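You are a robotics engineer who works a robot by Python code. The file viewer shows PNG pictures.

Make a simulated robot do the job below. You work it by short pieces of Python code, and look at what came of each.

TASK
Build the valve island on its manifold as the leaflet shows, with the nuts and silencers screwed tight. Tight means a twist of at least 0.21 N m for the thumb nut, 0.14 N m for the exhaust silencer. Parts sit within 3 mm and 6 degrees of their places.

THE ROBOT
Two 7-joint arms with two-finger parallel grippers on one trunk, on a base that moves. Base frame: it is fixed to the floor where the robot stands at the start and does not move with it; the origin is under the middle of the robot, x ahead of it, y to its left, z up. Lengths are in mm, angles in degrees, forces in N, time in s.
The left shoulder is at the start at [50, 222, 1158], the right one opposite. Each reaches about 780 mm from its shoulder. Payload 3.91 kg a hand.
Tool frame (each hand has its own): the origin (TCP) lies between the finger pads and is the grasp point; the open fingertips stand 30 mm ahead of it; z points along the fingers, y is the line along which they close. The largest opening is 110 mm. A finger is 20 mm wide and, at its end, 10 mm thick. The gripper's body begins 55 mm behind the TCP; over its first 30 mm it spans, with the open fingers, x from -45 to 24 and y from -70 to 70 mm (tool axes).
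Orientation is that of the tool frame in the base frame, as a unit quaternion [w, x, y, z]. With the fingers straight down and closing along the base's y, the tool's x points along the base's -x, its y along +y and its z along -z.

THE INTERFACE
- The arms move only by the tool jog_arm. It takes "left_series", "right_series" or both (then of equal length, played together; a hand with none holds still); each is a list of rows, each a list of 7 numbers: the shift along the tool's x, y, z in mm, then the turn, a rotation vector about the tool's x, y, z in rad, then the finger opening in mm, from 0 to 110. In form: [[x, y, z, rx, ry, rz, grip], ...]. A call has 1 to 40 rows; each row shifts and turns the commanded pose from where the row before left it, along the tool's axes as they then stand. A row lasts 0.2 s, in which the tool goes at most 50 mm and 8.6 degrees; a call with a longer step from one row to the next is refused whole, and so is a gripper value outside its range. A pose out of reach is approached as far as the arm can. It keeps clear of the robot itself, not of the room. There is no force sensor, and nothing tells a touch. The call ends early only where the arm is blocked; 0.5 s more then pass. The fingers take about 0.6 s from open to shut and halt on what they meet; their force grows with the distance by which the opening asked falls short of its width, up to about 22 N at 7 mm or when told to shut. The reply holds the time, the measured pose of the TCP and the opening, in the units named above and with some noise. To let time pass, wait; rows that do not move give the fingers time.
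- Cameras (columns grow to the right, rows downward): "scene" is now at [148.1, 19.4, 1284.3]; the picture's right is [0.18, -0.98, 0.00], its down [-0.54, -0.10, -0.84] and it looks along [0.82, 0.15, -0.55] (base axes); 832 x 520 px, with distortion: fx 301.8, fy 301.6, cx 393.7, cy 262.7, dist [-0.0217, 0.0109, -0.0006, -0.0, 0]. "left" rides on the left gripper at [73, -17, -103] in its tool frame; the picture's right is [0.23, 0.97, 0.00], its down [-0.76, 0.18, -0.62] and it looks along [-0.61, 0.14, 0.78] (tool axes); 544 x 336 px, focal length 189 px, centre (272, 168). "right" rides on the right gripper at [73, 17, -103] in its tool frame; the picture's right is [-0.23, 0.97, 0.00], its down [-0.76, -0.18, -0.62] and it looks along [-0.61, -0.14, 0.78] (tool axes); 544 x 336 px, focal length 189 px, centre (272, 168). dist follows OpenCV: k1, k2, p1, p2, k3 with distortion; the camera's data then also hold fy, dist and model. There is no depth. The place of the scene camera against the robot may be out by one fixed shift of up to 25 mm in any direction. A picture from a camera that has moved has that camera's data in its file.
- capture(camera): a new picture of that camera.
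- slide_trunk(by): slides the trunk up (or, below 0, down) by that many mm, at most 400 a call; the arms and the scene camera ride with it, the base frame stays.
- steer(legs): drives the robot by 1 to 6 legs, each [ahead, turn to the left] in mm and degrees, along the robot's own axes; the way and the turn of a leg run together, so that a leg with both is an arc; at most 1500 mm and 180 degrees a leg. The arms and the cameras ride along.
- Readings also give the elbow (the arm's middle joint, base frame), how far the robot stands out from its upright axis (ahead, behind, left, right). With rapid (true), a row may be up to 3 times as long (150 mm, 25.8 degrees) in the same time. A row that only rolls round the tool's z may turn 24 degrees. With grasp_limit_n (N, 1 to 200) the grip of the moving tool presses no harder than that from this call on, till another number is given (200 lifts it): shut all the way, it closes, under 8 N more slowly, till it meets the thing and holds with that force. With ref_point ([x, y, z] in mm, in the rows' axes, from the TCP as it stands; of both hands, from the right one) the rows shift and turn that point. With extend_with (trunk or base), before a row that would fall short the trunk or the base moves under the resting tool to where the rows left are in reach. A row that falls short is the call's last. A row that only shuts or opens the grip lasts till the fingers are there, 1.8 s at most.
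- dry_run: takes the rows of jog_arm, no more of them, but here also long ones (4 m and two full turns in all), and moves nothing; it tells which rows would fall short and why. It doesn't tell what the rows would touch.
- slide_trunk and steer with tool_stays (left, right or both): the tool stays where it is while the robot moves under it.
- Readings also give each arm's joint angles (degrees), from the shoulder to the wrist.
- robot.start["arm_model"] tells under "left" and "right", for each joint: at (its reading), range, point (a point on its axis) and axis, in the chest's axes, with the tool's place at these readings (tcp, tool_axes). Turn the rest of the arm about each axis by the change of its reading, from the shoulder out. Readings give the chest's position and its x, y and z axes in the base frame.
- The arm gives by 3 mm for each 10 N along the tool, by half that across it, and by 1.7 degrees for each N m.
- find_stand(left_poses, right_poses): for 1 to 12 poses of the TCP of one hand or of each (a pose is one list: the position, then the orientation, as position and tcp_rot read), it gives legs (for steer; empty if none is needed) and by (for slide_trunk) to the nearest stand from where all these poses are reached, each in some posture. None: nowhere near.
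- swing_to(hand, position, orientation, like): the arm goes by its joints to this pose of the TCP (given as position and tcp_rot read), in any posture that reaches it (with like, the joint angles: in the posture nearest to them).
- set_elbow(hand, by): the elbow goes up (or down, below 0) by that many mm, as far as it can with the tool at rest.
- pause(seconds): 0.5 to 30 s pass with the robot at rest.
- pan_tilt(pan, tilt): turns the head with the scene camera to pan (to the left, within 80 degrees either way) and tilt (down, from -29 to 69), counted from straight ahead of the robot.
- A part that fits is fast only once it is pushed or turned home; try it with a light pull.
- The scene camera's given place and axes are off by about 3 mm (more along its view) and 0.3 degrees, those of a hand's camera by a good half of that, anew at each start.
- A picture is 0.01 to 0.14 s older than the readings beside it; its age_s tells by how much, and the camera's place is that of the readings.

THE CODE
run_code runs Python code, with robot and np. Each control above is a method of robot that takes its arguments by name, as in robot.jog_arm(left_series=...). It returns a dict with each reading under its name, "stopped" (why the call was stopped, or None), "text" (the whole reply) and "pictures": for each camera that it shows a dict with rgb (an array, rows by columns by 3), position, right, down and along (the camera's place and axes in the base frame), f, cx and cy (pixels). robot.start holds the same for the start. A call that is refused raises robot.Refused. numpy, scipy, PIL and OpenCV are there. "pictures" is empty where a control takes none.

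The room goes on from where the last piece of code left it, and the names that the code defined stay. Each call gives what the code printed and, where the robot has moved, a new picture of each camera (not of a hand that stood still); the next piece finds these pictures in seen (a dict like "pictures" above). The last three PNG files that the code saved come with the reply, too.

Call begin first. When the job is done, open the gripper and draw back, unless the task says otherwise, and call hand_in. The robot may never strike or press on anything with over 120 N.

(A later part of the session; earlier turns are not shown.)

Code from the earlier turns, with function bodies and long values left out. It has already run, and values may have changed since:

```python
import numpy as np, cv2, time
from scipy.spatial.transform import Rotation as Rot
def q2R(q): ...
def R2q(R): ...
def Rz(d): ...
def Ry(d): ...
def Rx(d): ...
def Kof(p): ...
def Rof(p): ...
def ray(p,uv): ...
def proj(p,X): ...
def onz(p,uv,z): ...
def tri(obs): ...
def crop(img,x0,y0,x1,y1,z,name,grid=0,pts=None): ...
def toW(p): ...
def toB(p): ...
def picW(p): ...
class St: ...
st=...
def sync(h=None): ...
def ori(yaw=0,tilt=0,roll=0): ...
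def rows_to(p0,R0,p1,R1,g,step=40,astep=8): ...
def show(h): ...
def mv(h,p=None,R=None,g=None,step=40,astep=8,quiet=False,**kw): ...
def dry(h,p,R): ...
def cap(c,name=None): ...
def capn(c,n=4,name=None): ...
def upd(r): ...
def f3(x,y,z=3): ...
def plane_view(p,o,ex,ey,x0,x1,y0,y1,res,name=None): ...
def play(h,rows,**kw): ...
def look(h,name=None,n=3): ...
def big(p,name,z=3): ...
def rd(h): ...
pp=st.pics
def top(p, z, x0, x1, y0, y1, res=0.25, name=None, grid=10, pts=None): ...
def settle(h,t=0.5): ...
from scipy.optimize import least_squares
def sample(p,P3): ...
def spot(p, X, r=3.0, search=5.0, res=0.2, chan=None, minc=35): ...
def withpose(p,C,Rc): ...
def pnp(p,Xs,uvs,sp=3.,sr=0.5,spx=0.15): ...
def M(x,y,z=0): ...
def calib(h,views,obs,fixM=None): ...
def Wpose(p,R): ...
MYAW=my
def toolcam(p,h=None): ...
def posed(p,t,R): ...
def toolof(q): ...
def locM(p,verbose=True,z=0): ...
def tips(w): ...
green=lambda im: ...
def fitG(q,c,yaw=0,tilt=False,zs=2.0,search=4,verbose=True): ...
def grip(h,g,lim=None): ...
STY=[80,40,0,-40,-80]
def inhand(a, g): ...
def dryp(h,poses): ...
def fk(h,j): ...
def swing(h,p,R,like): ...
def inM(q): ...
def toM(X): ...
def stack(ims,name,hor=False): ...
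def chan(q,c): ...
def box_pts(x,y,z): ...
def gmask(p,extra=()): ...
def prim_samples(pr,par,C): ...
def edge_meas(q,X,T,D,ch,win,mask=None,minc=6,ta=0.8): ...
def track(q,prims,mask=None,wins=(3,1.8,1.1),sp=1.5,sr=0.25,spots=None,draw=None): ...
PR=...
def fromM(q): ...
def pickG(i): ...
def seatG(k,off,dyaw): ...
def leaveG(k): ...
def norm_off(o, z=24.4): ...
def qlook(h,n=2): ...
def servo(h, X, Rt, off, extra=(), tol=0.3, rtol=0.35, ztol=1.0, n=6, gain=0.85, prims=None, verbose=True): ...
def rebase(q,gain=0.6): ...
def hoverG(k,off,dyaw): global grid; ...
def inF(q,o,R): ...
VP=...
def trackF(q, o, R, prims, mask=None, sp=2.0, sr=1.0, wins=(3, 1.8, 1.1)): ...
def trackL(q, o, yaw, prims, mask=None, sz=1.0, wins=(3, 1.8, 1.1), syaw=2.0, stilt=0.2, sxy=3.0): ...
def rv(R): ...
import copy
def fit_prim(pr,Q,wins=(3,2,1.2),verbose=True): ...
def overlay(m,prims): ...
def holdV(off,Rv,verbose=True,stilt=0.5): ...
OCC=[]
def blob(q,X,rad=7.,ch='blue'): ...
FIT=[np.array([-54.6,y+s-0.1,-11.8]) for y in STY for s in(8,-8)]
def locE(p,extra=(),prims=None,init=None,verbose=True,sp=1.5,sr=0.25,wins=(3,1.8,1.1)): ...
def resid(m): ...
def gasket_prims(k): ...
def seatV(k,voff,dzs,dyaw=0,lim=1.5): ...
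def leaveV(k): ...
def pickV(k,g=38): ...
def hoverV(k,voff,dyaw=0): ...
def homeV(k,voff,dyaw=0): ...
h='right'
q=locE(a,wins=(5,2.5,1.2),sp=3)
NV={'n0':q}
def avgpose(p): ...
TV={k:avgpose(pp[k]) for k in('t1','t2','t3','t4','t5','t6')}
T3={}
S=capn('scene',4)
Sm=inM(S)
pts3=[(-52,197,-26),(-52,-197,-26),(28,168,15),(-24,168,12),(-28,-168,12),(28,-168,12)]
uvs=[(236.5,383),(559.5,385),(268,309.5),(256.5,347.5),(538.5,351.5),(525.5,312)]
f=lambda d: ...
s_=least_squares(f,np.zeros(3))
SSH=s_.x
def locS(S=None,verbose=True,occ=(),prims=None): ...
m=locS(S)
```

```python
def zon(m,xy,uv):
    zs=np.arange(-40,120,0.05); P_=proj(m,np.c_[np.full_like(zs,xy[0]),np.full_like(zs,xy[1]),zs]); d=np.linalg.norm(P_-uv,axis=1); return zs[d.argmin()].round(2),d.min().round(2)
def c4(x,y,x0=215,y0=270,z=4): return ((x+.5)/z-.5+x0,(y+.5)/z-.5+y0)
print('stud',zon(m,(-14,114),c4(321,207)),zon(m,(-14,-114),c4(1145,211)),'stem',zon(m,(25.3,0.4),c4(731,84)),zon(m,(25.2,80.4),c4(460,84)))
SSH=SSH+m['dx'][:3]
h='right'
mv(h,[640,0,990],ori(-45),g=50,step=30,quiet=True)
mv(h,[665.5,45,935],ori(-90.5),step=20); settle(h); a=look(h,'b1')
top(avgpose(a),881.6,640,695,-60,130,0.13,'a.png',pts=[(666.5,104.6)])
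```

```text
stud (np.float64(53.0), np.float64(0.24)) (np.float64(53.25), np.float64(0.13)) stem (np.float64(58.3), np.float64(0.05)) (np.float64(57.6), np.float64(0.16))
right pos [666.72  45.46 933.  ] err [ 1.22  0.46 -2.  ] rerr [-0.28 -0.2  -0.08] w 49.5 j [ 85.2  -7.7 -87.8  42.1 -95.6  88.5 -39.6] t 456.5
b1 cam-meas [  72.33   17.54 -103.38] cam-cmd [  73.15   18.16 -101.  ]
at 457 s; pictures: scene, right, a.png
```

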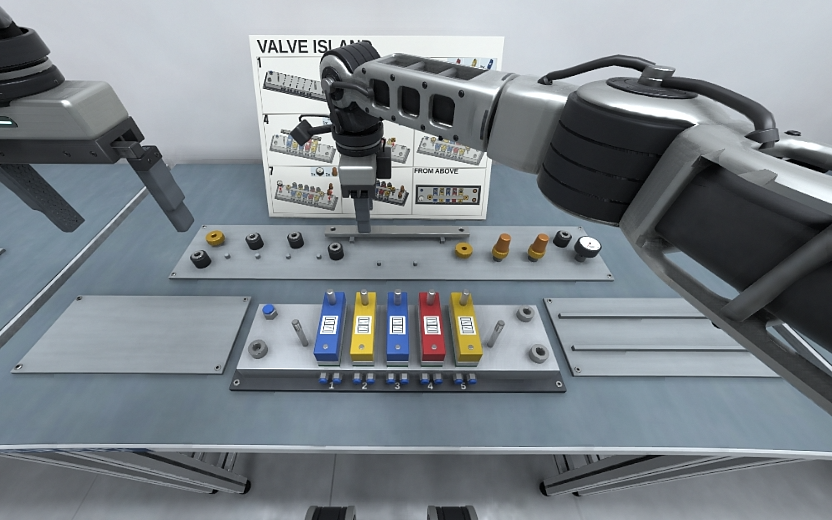

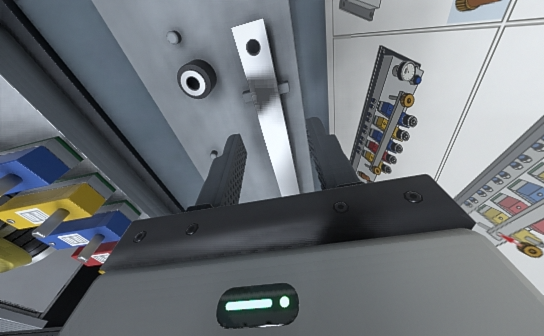

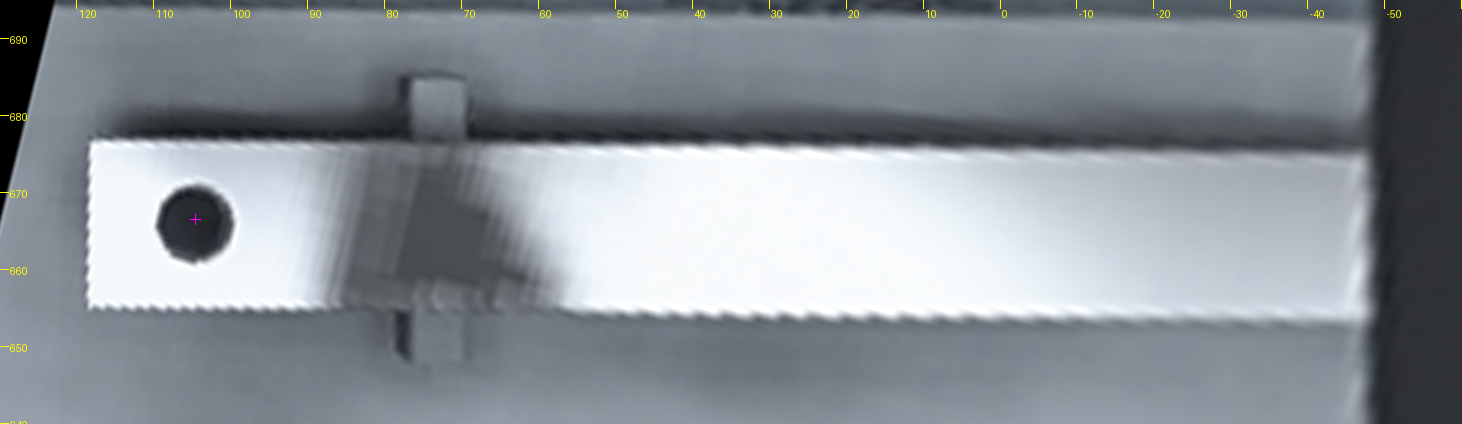

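```python
BP=[dict(name='bL',k='lx',p=[11,0],a=-50,b=75,s=-1,d=4,minc=8),dict(name='bR',k='lx',p=[-11,0],a=-50,b=75,s=1,d=4,minc=8)]
def barhand(z0=22.5,y0=0,sz=0.6):
    a=qlook('right',3); R0=np.diag([1.,-1,-1])
    o,R,m=trackL(toolcam(a),[0,y0,z0],R0,BP,gmask(a),sz=sz,stilt=0.5,sxy=2,wins=(3,2,1.2))
    print('bar in hand',o,'rot about tool axes',rv(R@R0.T),m['n'],'%.2f'%m['rms'],m['sd']); return o,R@R0.T,m
mv(h,[664.5,-9.5,925],ori(-90.55),g=40,step=15); settle(h); o,_,m=barhand(42.4,0,1.5)
mv(h,[664.5+o[1]*0.7,-9.5,905],ori(-90.55),step=6); settle(h); o,_,m=barhand(22.5,0,1.5)
grip(h,0,200); settle(h); o,_,m=barhand(22.5)
mv(h,st.cmd[h][0]+[0,0,12],step=4); settle(h); o,Rb,m=barhand(22.5)
```

```text
right pos [665.64  -8.7  924.5 ] err [ 1.14  0.8  -0.5 ] rerr [-0.14  0.18  0.13] w 40.2 j [ 84.1   3.9 -88.1  55.1 -95.6  88.1 -38.4] t 458.4
bar in hand [-0.   -0.21 44.11] rot about tool axes [-0.05 -0.04  0.22] 59 0.11 [2.   0.08 0.63 0.5  0.44 0.09]
right pos [665.02  -7.98 904.1 ] err [ 0.67  1.52 -0.9 ] rerr [-0.04  0.25  0.13] w 40.2 j [ 82.2   3.5 -89.   54.  -96.5  86.1 -38.8] t 460.1
bar in hand [-0.   -0.25 24.01] rot about tool axes [-0.05 -0.1   0.22] 56 0.15 [2.   0.08 0.52 0.5  0.42 0.09]
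 grip right 0 -> 21.5
bar in hand [-0.06  0.43 23.01] rot about tool axes [-0.1  -0.58  0.03] 31 0.17 [2.   0.1  0.43 0.49 0.41 0.11]
right pos [664.59  -8.37 916.2 ] err [ 0.24  1.13 -0.8 ] rerr [-0.07  0.09  0.22] w 21.5 j [ 83.4   3.8 -88.5  54.8 -95.9  87.3 -38.5] t 462.5
bar in hand [-0.07  0.38 23.15] rot about tool axes [-0.12 -0.63  0.03] 31 0.21 [2.   0.11 0.45 0.49 0.42 0.11]
at 463 s; pictures: scene, right
```

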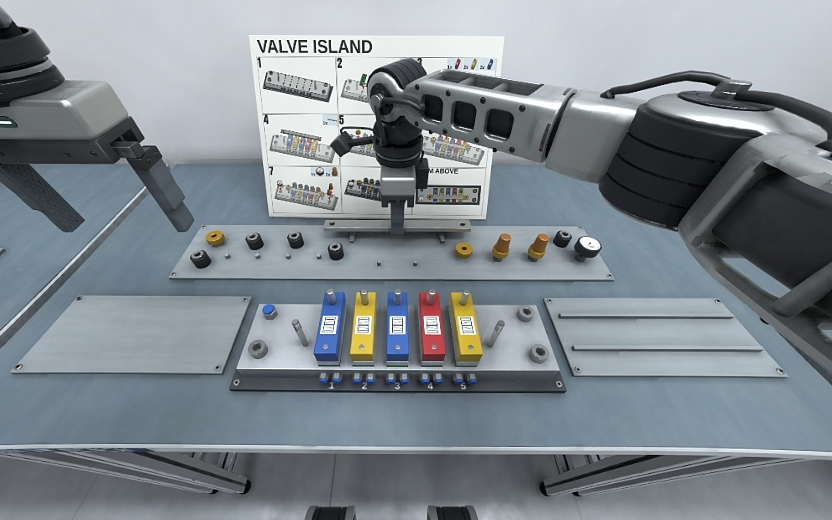

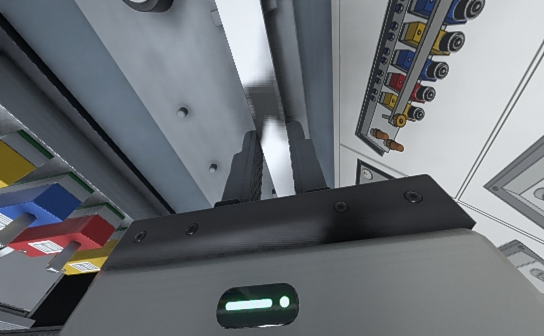

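```python
boff=np.array([0,0.35,23.3]); Rt=ori(-90+MYAW)
mv(h,st.cmd[h][0]*[1,1,0]+[0,0,1010],step=15,quiet=True)
mv(h,M(-14,0,90)-Rt@boff,Rt,step=20,quiet=True)
mv(h,M(-14,0,67)-Rt@boff,Rt,step=8); settle(h,1)
BBOX=[box_pts((-130,130),(-12,12),(22,33))]
a=qlook(h); q=locE(a,BBOX); o,Rb,mb=barhand(23.3)
S=capn('scene',4); m=locS(S,occ=[box_pts((-26,-2),(-130,130),(58,68)),box_pts((-90,60),(-50,110),(110,260)),box_pts((-45,15),(-15,15),(55,120))])
crop(m,215,240,585,400,4,'a.png',20,proj(m,[(-14,114,67),(-14,-114,67),(-14,114,53),(-14,-114,53)]))
```

```text
right pos [435.28  -6.97 985.2 ] err [ 0.19  0.62 -1.04] rerr [-0.09 -0.07  0.24] w 21.5 j [ 87.9  17.8 -84.6 117.4 -89.6  95.2   9.9] t 469.1
locE n 2 0 mad 0.19 sd [0.61 1.5  1.47] true [434.48  -7.07 985.33] -cmd [-0.62  0.52 -0.92] [-0.1  -0.06  0.25]
bar in hand [-0.07  0.19 24.04] rot about tool axes [-0.14 -0.48  0.19] 24 0.36 [2.   0.11 0.46 0.49 0.41 0.1 ]
locS n 153 mad 0.12 [ 0.16 -0.57 -0.02  0.01  0.16 -0.36] [0.65 0.57 0.28 0.09 0.15 0.05]
{'front': (50, -0.0), 'back': (5, 0.07), 'endL': (6, 0.02), 'endR': (22, -0.05), 'exF': (14, -0.12), 'exB': (14, -0.08), 'studR': (10, 0.03), 'bossF': (10, -0.05), 'bossB': (2, 0.04), 'scr-1-1': (10, 0.1), 'scr-11': (10, -0.04)}
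at 470 s; pictures: scene, right, a.png
```

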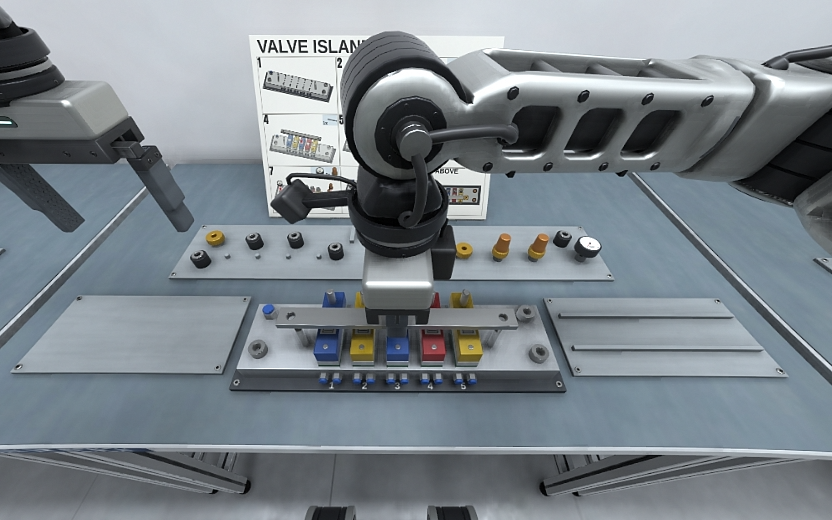

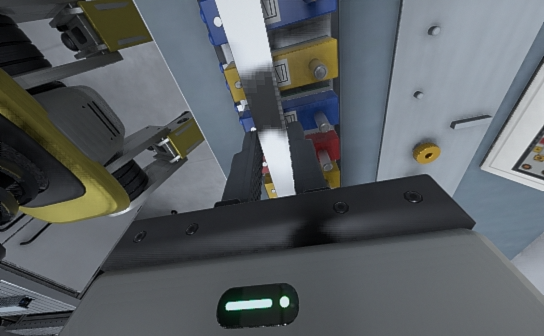

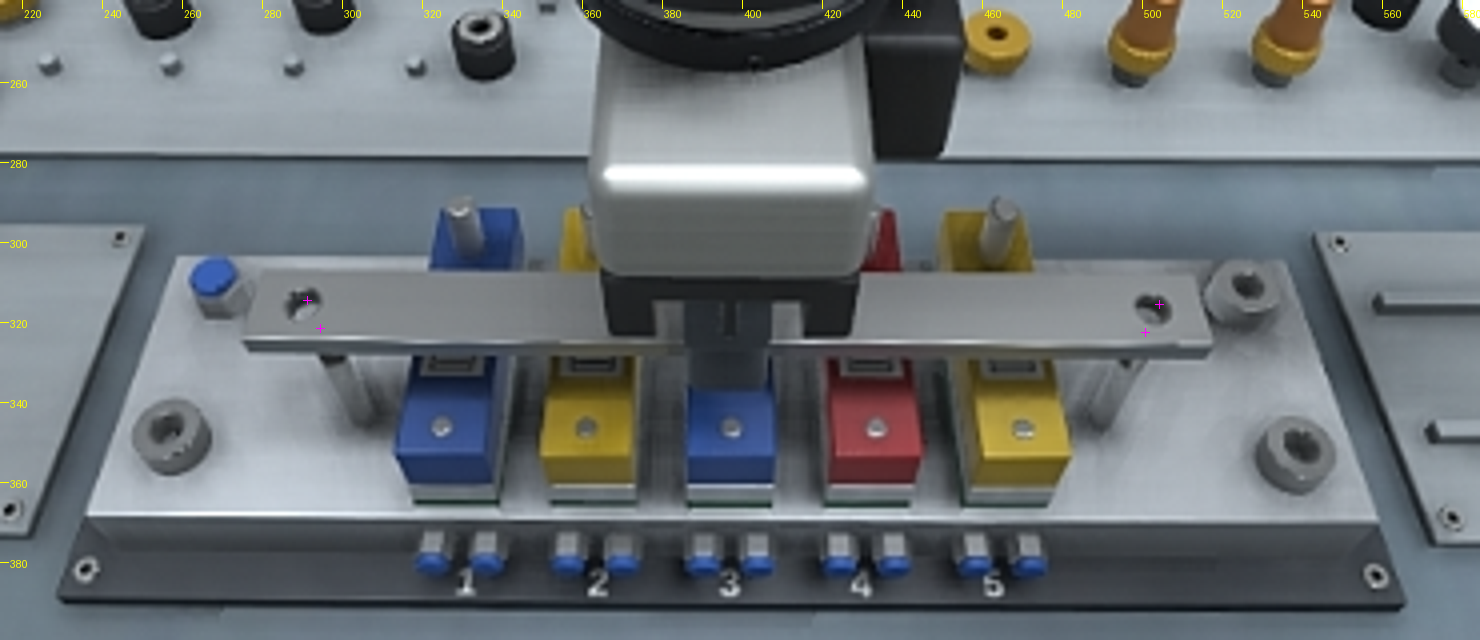

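```python
VOFF=[(0.15,0.45,-0.1),(-0.1,0.35,0.0),(0.2,0.45,0.15),(0.2,0.25,0.2),(0.05,-0.3,0.4)]
def valve_prims(names=('vback','vsL','vsR','lf','lb','ll','lr','scr','vfront')):
    out=[]
    for k in range(5):
        dx,dy,_=VOFF[k]; y=STY[k]+dy
        for pr in VP:
            if pr['name'] not in names: continue
            p=dict(pr); par=np.array(pr['p'],float); p['name']='v%d'%k; p['mad']=0.2
            if p['k']=='ly': par+=[dx,33.7]; p['a']+=y; p['b']+=y
            elif p['k']=='lx': par+=[y,33.7]; p['a']+=dx; p['b']+=dx
            elif p['k']=='circ': par+=[dx,y,33.7,0]
            p['p']=par
            if 'vis' in pr: p['vis']=lambda C,f=pr['vis'],y=y: f(C-[0,y,33.7])
            out.append(p)
    return out
OCC_V=list(OCC)
def locV(a,extra=(),prims=None,**kw):
    global OCC
    keep=OCC; OCC=[b for b in OCC if not any(b is c for c in OCC_V)]
    try: return locE(a,extra,prims=(prims or [p for p in PR if p['name']!='back'])+valve_prims(),**kw)
    finally: OCC=keep
q=locV(a,BBOX); resid(q['M']); t,R=q['T']
print('bar by hand cam',toM(t+R@boff),'ends',toM(t+R@(boff+[114,0,0])),toM(t+R@(boff+[-114,0,0])))
BS=[dict(name='hL',k='circ',p=[0,114,0,5],s=1,n=16,minc=4),dict(name='hR',k='circ',p=[0,-114,0,5],s=1,n=16,minc=4)]
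def barS(m,z):
    out=[]
    for s in(1,-1):
        pr=dict(name='hole',k='circ',p=[-14,114*s,z,4.9],s=1,n=20,minc=4,sg=[3,3,.001,.2]); mm=dict(m); mm['mask']=None
        par=fit_prim(pr,[mm],wins=(2.5,1.5,1.1),verbose=False); out.append(par[:3].copy())
    C=m['position']; k=228/np.linalg.norm(out[0]-out[1]); out2=[C+(o-C)*k for o in out]
    print('holes at z=%.1f'%z,out[0],out[1],' by spacing',out2[0],out2[1]); return np.array(out),np.array(out2)
o1,o2=barS(m,65.5)
crop(m,275,300,310,335,16,'a.png',0,proj(m,o1)); crop(m,485,300,520,335,16,'b.png',0,proj(m,o1));
```

```text
locE n 91 0 mad 0.35 sd [0.27 0.23 0.27] true [434.6   -5.65 982.78] -cmd [-0.49  1.95 -3.47] [-0.27 -0.04  0.35]
{'front': (2, -0.42), 'v0': (28, 0.17), 'v1': (43, 0.17), 'v2': (18, -0.09)}
bar by hand cam [-14.49   1.83  63.53] ends [-15.19 115.83  62.99] [ -13.79 -112.16   64.07]
holes at z=65.5 [-14.78 115.04  65.5 ] [ -14.64 -112.65   65.5 ]  by spacing [-14.54 115.2   65.12] [ -14.4  -112.8    65.12]
at 470 s; pictures: a.png, b.png
```

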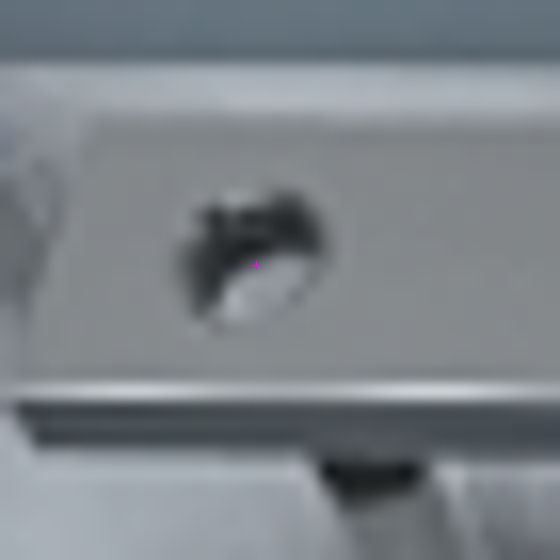

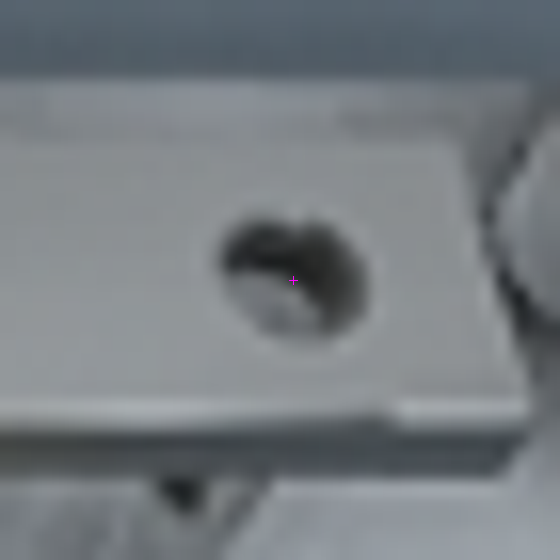

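```python
def barlook(z,name=None):
    S=capn('scene',4); m=locS(S,False,occ=[box_pts((-26,-2),(-130,130),(z-9,z+1)),box_pts((-90,60),(-50,50),(z+45,z+200)),box_pts((-45,15),(-15,15),(z-10,z+60))])
    o1,o2=barS(m,z); pts=proj(m,[(-14,114,z),(-14,-114,z),(-14,114,53),(-14,-114,53)])
    ims=[crop(m,270,295,320,350,12,None,0,pts),crop(m,475,295,525,350,12,None,0,pts)]
    if name: stack(ims,name,True)
    return o1,o2,m
mv(h,st.cmd[h][0]+[0.45,-1.2,-2.7],step=2); settle(h,0.8)
o1,o2,m=barlook(62.6,'a.png')
```

```text
right pos [434.65  -6.98 981.8 ] err [-0.89  1.81 -1.74] rerr [-0.09 -0.07  0.24] w 21.5 j [ 87.7  18.  -84.9 117.5 -90.   95.    9.8] t 470.9
holes at z=62.6 [-14.1  114.15  62.6 ] [ -14.   -114.03   62.6 ]  by spacing [-14.24 114.06  62.83] [ -14.15 -113.94   62.83]
at 472 s; pictures: scene, a.png
```

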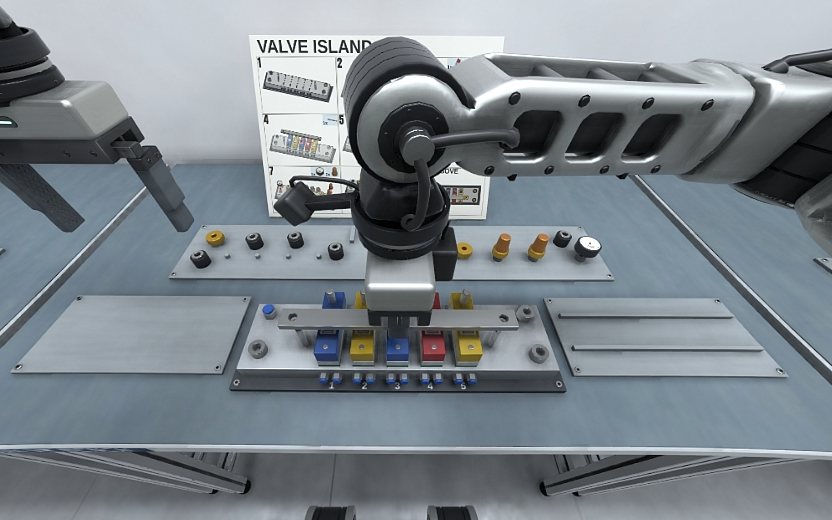

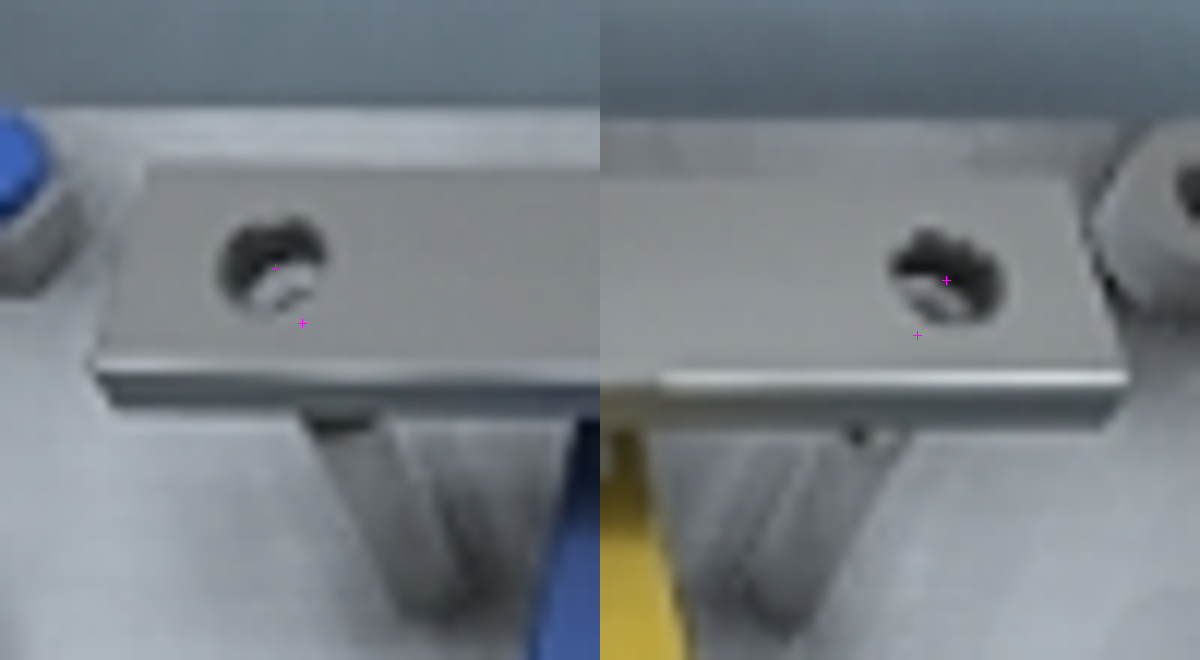

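```python
mv(h,st.cmd[h][0]+[0.1,0,-4.5],step=1.2); settle(h); o1,o2,m=barlook(58.2,'a.png')
if abs(o2[:,2].mean()-58.3)<1.3:
    mv(h,st.cmd[h][0]+[0,0,-6],step=1.5); settle(h); o1,o2,m=barlook(52.2,'b.png')
```

```text
right pos [434.04  -7.95 977.3 ] err [-1.6   0.84 -1.74] rerr [-0.09 -0.07  0.24] w 21.5 j [ 87.2  18.3 -85.4 117.6 -90.6  94.6   9.7] t 472.7
holes at z=58.2 [-13.57 113.39  58.2 ] [ -13.68 -114.97   58.2 ]  by spacing [-13.85 113.21  58.65] [ -13.95 -114.79   58.65]
right pos [434.97  -7.29 972.3 ] err [-0.67  1.5  -0.74] rerr [-0.09 -0.07  0.24] w 21.5 j [ 86.6  18.2 -86.  117.5 -91.5  94.2   9.6] t 474.3
holes at z=52.2 [-12.98 114.23  52.2 ] [ -13.08 -114.76   52.2 ]  by spacing [-13.74 113.75  53.47] [ -13.83 -114.25   53.47]
at 475 s; pictures: scene, right, a.png, b.png
```

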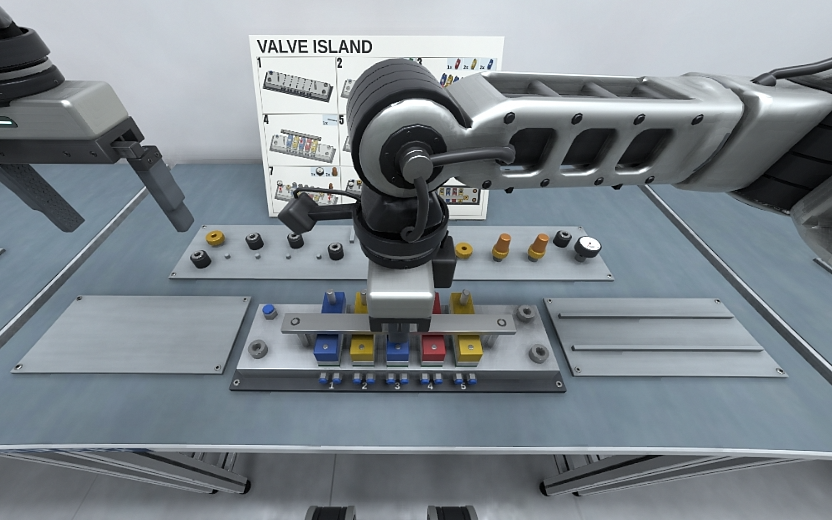

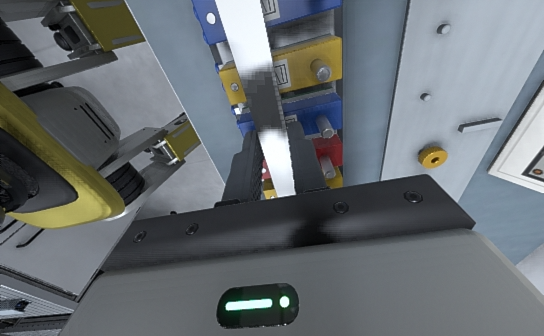

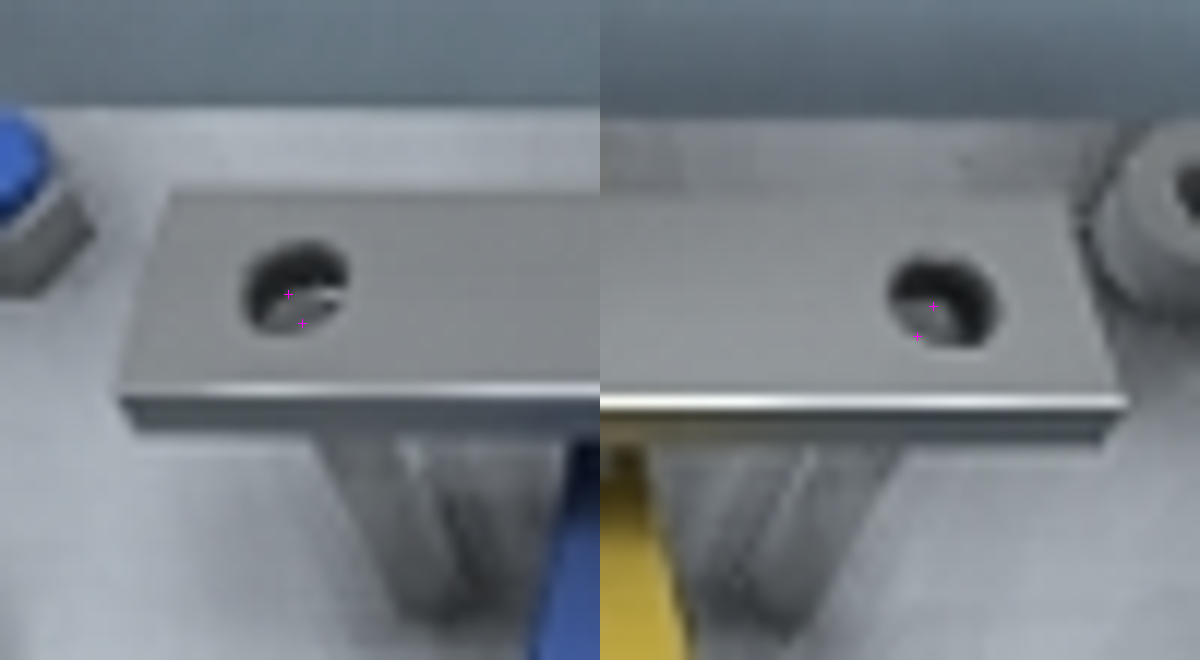

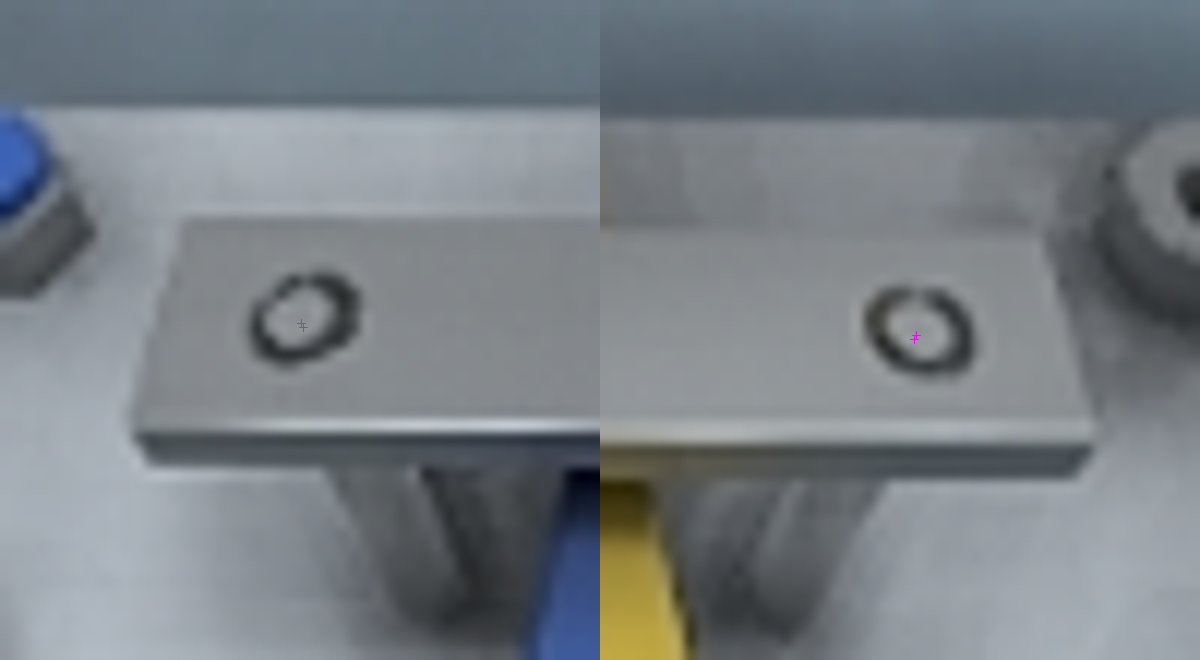

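```python
mv(h,st.cmd[h][0]+[0,0,-9],step=1.5); settle(h); o1,o2,m=barlook(44)
mv(h,st.cmd[h][0]+[0,0,-3.2],step=1.0); settle(h); show(h); o1,o2,m=barlook(41.7,'a.png')
grip(h,30); settle(h)
mv(h,st.cmd[h][0]+[0,0,30],step=8,quiet=True); mv(h,st.cmd[h][0]*[1,1,0]+[0,0,1020],step=20,quiet=True)
mv(h,[455,-60,1015],ori(),g=60,step=20); settle(h); a=look(h,'n4')
BARBOX=box_pts((-25.5,-2.5),(-129,129),(33,42.5)); OCC.append(BARBOX)
q=locE(a); rebase(q); top(q['M'],41.7,-60,60,-160,160,0.22,'b.png',pts=[(-14,114),(-14,-114)])
```

```text
right pos [435.4   -7.95 961.8 ] err [-0.24  0.85 -2.24] rerr [-0.09 -0.07  0.24] w 21.5 j [ 85.7  18.2 -87.  117.6 -92.8  93.5   9.7] t 476.3
holes at z=44.0 [-14.37 113.7   44.  ] [ -14.32 -114.23   44.  ]  by spacing [-14.31 113.74  43.91] [ -14.27 -114.26   43.91]
right pos [436.    -8.03 960.5 ] err [ 0.36  0.77 -0.34] rerr [-0.09 -0.07  0.24] w 21.5 j [ 85.5  18.2 -87.1 117.6 -93.   93.3   9.6] t 477.7
right pos [436.    -8.03 960.5 ] err [ 0.36  0.77 -0.34] rerr [-0.07  0.09  0.08] w 21.5 j [ 85.5  18.2 -87.1 117.5 -93.   93.3   9.6] t 478.2
holes at z=41.7 [-13.49 114.08  41.7 ] [ -13.49 -114.8    41.7 ]  by spacing [-14.16 113.65  42.87] [ -14.16 -114.35   42.87]
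 grip right 30 -> 30.4
right pos [ 454.79  -58.42 1014.7 ] err [-0.21  1.58 -0.3 ] rerr [ 0.23 -0.03  0.02] w 60.4 j [ 87.7  28.1 -78.4 120.  -86.4  99.9 -88. ] t 484.1
n4 cam-meas [  71.38   16.76 -102.12] cam-cmd [  71.92   18.07 -101.7 ]
locE n 229 8 mad 0.14 sd [0.25 0.12 0.11] true [ 453.96  -59.48 1014.02] -cmd [-1.04  0.52 -0.98] [ 0.23  0.12 -0.07]
at 485 s; pictures: scene, right, a.png, b.png
```

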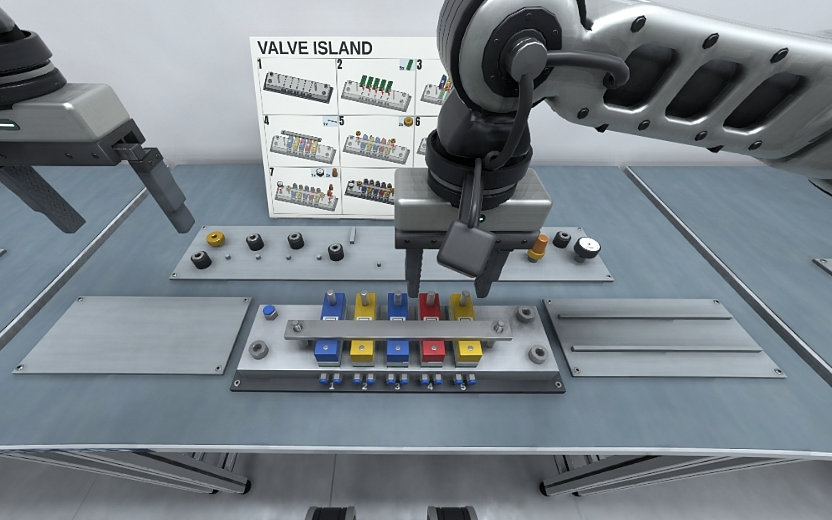

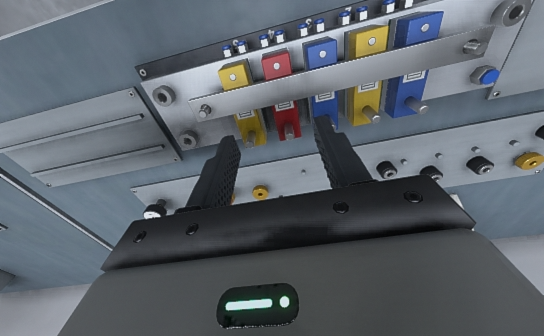

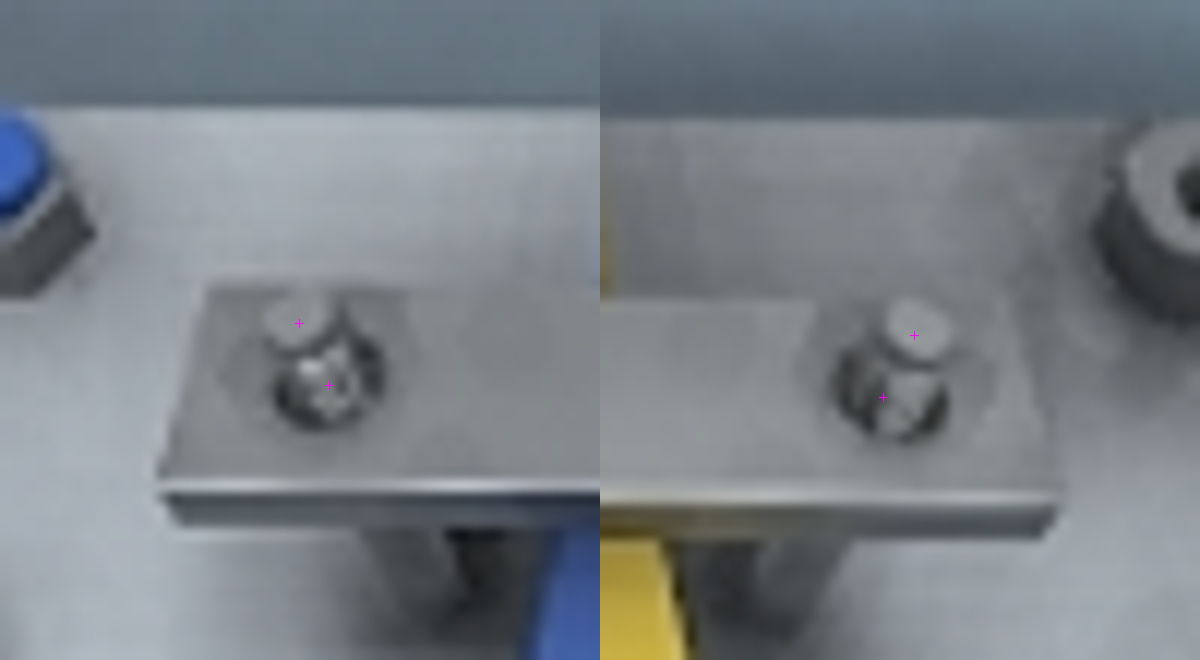

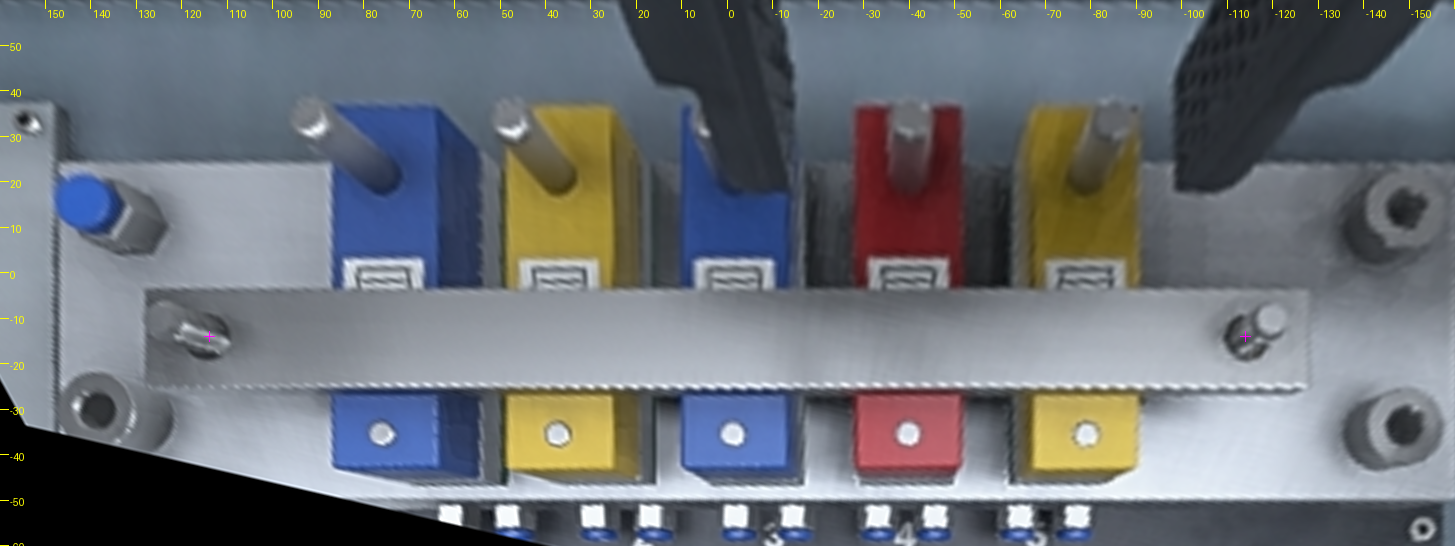

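```python
mv(h,[600,-120,1000],ori(),g=50,step=30,quiet=True)
mv(h,[618,-120,960],ori(),step=20); settle(h); a=look(h,'u1')
mv(h,[618,-120,925],ori(),step=15); settle(h); a=look(h,'u2')
stack([top(avgpose(pp[v]),882,590,645,-150,-90,0.08,True) for v in('u1','u2')],'a.png',True)
stack([crop(pp['t6'],420,20,490,90,10,None),crop(pp['t3'],90,90,160,150,10,None)],'b.png',True);
```

```text
right pos [ 619.64 -119.49  958.1 ] err [ 1.64  0.51 -1.9 ] rerr [0.13 0.1  0.02] w 50.3 j [  83.3   28.8  -82.    85.4  -96.1   94.2 -123.8] t 487.1
u1 cam-meas [  72.33   18.35 -103.24] cam-cmd [  70.69   18.76 -101.7 ]
right pos [ 617.52 -119.57  924.6 ] err [-0.48  0.43 -0.4 ] rerr [0.13 0.1  0.02] w 50.3 j [  80.    28.9  -83.7   85.1  -98.7   90.6 -124.1] t 488.6
u2 cam-meas [  71.23   17.13 -103.54] cam-cmd [  71.57   17.56 -103.6 ]
at 489 s; pictures: scene, right, a.png, b.png
```

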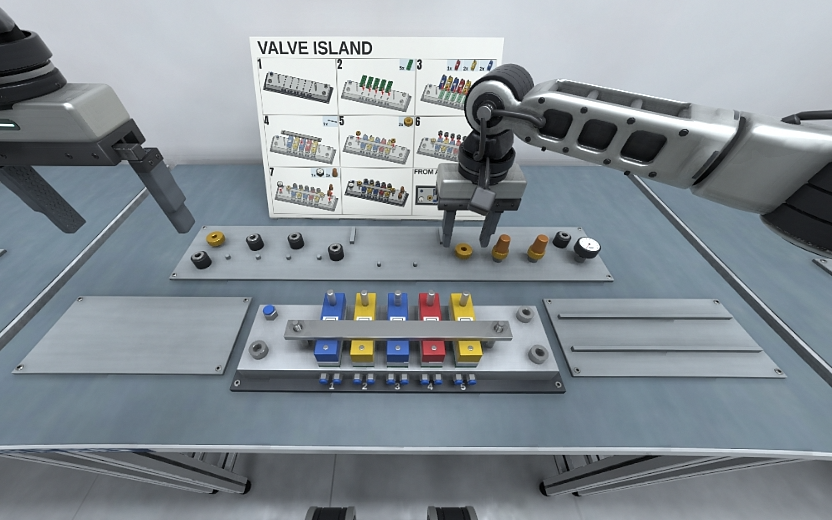

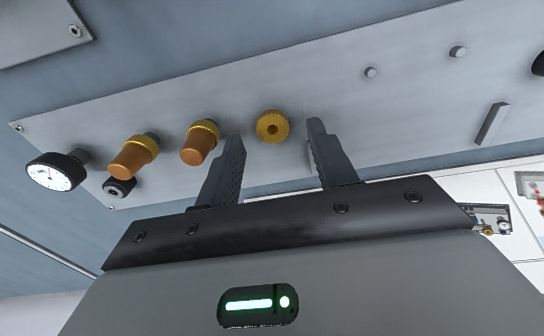

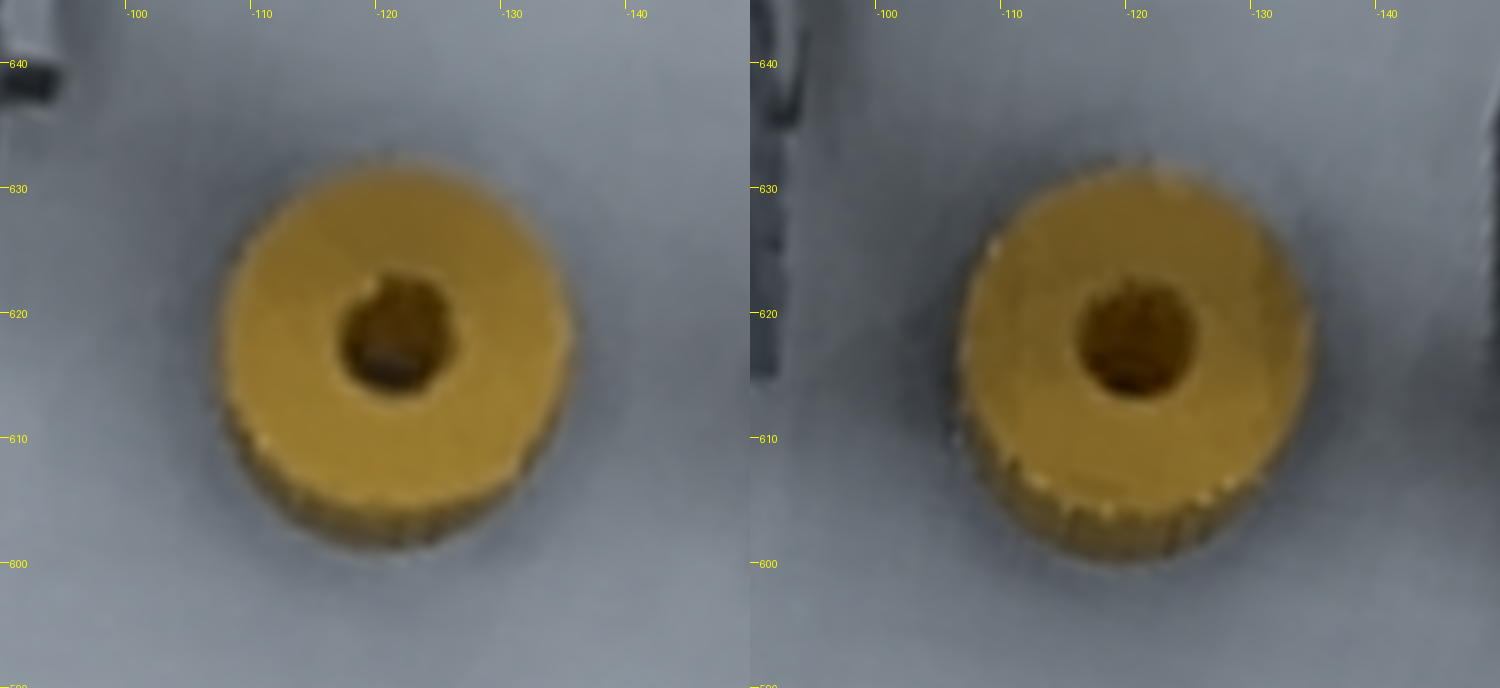

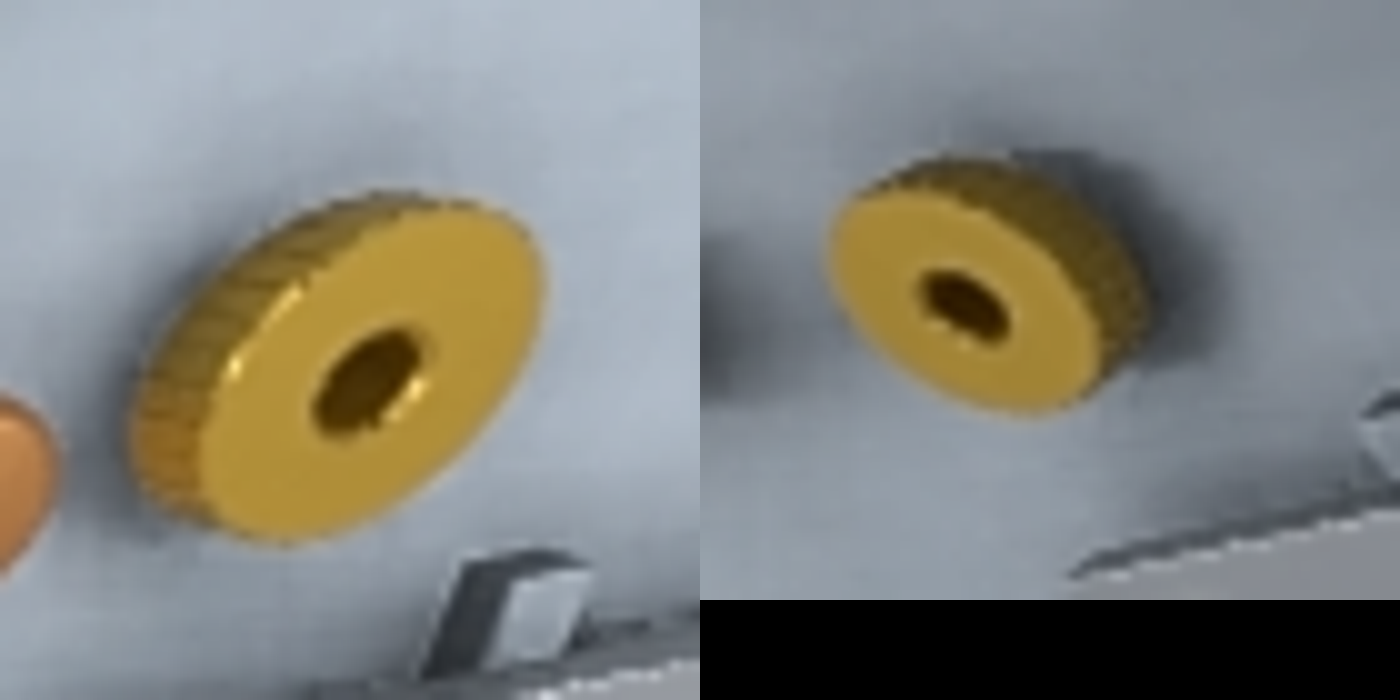

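```python
def prim_samples0(pr,par,C): return _ps(pr,par,C)
if '_ps' not in globals(): _ps=prim_samples
def prim_samples(pr,par,C):
    if pr['k']=='arc':   # part of a level circle, far from (c=180) or near to (c=0) the camera
        a0=pr.get('a0');  a0=np.degrees(np.arctan2(C[1]-par[1],C[0]-par[0]))
        th=np.radians(a0+pr['c']+np.linspace(-pr['w_'],pr['w_'],pr.get('n',12))); U=np.c_[np.cos(th),np.sin(th),0*th]
        return np.array(par[:3])+par[3]*U,np.c_[-U[:,1],U[:,0],0*th],U*pr['s']
    return _ps(pr,par,C)
NP=[dict(name='far',k='arc',p=[0,0,0,14],c=180,w_=95,n=20,s=-1,ch='yellow',minc=3),
    dict(name='hole',k='circ',p=[0,0,0,4.6],s=1,n=16,minc=4),
    dict(name='bot',k='arc',p=[0,0,-10,14],c=0,w_=70,n=14,s=-1,ch='yellow',minc=3)]
def fitR(q,o,prims,mask=None,sz=2.,wins=(4,2,1.2),R=None,v=True,sxy=3.):
    o,R,m=trackL(q,o,0. if R is None else R,prims,mask,sz=sz,stilt=0.01,syaw=0.01,wins=wins,sxy=sxy)
    if v: print('ring',o,m['n'],'%.2f'%m['rms'],m['sd'][:3])
    return o,m
QN=[]
for v in('u1','u2','t3','t4','t5','t6'):
    q=avgpose(pp[v]); o,m=fitR(q,[618,-121,882],NP,gmask(pp[v]),sz=3); o,m=fitR(q,[618,-121,882],NP,gmask(pp[v]),sz=0.01,v=True); QN.append(m)
for pr in copy.deepcopy(NP): fit_prim(pr,QN,wins=(1.5,1.1))
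```

```text
ring [ 620.14 -122.3   876.66] 44 0.20 [0.41 0.14 0.97]
ring [ 617.93 -121.66  882.  ] 41 0.47 [0.12 0.1  0.01]
ring [ 618.84 -121.2   879.59] 48 0.20 [0.28 0.1  0.58]
ring [ 617.82 -120.98  882.  ] 47 0.26 [0.07 0.08 0.01]
ring [ 617.82 -123.9   878.29] 50 0.16 [0.23 0.83 0.89]
ring [ 617.04 -120.57  882.  ] 50 0.41 [0.11 0.12 0.01]
ring [ 618.83 -122.53  877.9 ] 39 0.13 [0.35 0.53 1.28]
ring [ 617.9  -120.91  882.  ] 38 0.28 [0.1  0.1  0.01]
ring [ 619.64 -120.19  877.81] 42 0.16 [0.34 0.32 0.96]
ring [ 617.95 -121.62  882.  ] 40 0.25 [0.1  0.1  0.01]
ring [ 619.76 -117.65  878.64] 50 0.20 [0.24 0.54 0.69]
ring [ 618.73 -120.13  882.  ] 50 0.57 [0.1  0.09 0.01]
far [-0.09  0.01 -0.31 13.82] n 120 views 6 mad 0.136
hole [-0.04 -0.05  0.01  4.5 ] n 96 views 6 mad 0.247
bot [  0.24  -0.12 -11.2   13.08] n 60 views 6 mad 0.219
at 489 s; pictures: none, as the robot has not moved
```

```python
NP[0]['p']=[0,0,0,13.78]; NP[1]['p']=[0,0,0,4.5]; NP[2]['p']=[0,0,-10.3,13.5]; NP[2]['w']=0.3
def inh(h,off,prims,sz=0.5,v=True,wins=(3,2,1.2)):
    a=qlook(h,3); o,m=fitR(toolcam(a),off,prims,gmask(a) if False else None,sz=sz,R=np.diag([-1.,1,-1]),v=False,wins=wins)
    if v: print(' in hand',o,m['n'],'%.2f'%m['rms'],m['sd'][:3])
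    return o,m,a
def over(h,o,prims,zs,g,yaw=0,sz=0.7):
    o=np.array(o,float); z0=o[2]
    for z in zs:
        mv(h,[o[0],o[1],z],ori(yaw),g=g,step=12,quiet=True); settle(h); a=qlook(h,3)
        bias=a['tcp']-a['cmd'][0]
        o,m=fitR(posed(a,*a['cmd']),o,prims,gmask(a),sz=sz); print('  meas-cmd',bias)
        assert m['n']>=20 and m['rms']<0.5 and abs(o[2]-z0)<3
    return o
o=over(h,[617.7,-121.2,882.7],NP,[920,910],40)
mv(h,[o[0],o[1],o[2]+21.5],step=4); settle(h)
off,m,a=inh(h,[0,0,21.5],NP)
grip(h,0,200); settle(h); off,m,a=inh(h,off,NP)
mv(h,st.cmd[h][0]+[0,0,15],step=4); settle(h); off,m,a=inh(h,off,NP)
crop(m,235,105,315,185,10,'a.png',20,overlay(m,NP))
```

```text
ring [ 617.26 -121.17  882.65] 48 0.17 [0.27 0.1  0.48]
  meas-cmd [-0.63  0.83  0.3 ]
ring [ 617.23 -121.03  882.58] 49 0.16 [0.27 0.09 0.45]
  meas-cmd [ 0.08  0.29 -0.2 ]
right pos [ 617.19 -119.99  902.8 ] err [-0.05  1.04 -1.28] rerr [ 0.23 -0.03  0.02] w 40.5 j [  78.    28.7  -84.7   84.4 -100.3   88.4 -124.5] t 492.1
 in hand [ 0.11 -0.68 21.27] 49 0.24 [0.24 0.09 0.37]
 grip right 0 -> 27.1
 in hand [ 0.02  0.59 21.39] 48 0.22 [0.24 0.09 0.37]
right pos [ 618.28 -119.49  918.8 ] err [ 1.05  1.55 -0.28] rerr [ 0.13  0.1  -0.09] w 27.1 j [  79.5   28.9  -84.    84.9  -99.1   90.  -124.3] t 495.0
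 in hand [ 0.03  0.59 21.63] 50 0.21 [0.24 0.09 0.38]
at 495 s; pictures: scene, right, a.png
```

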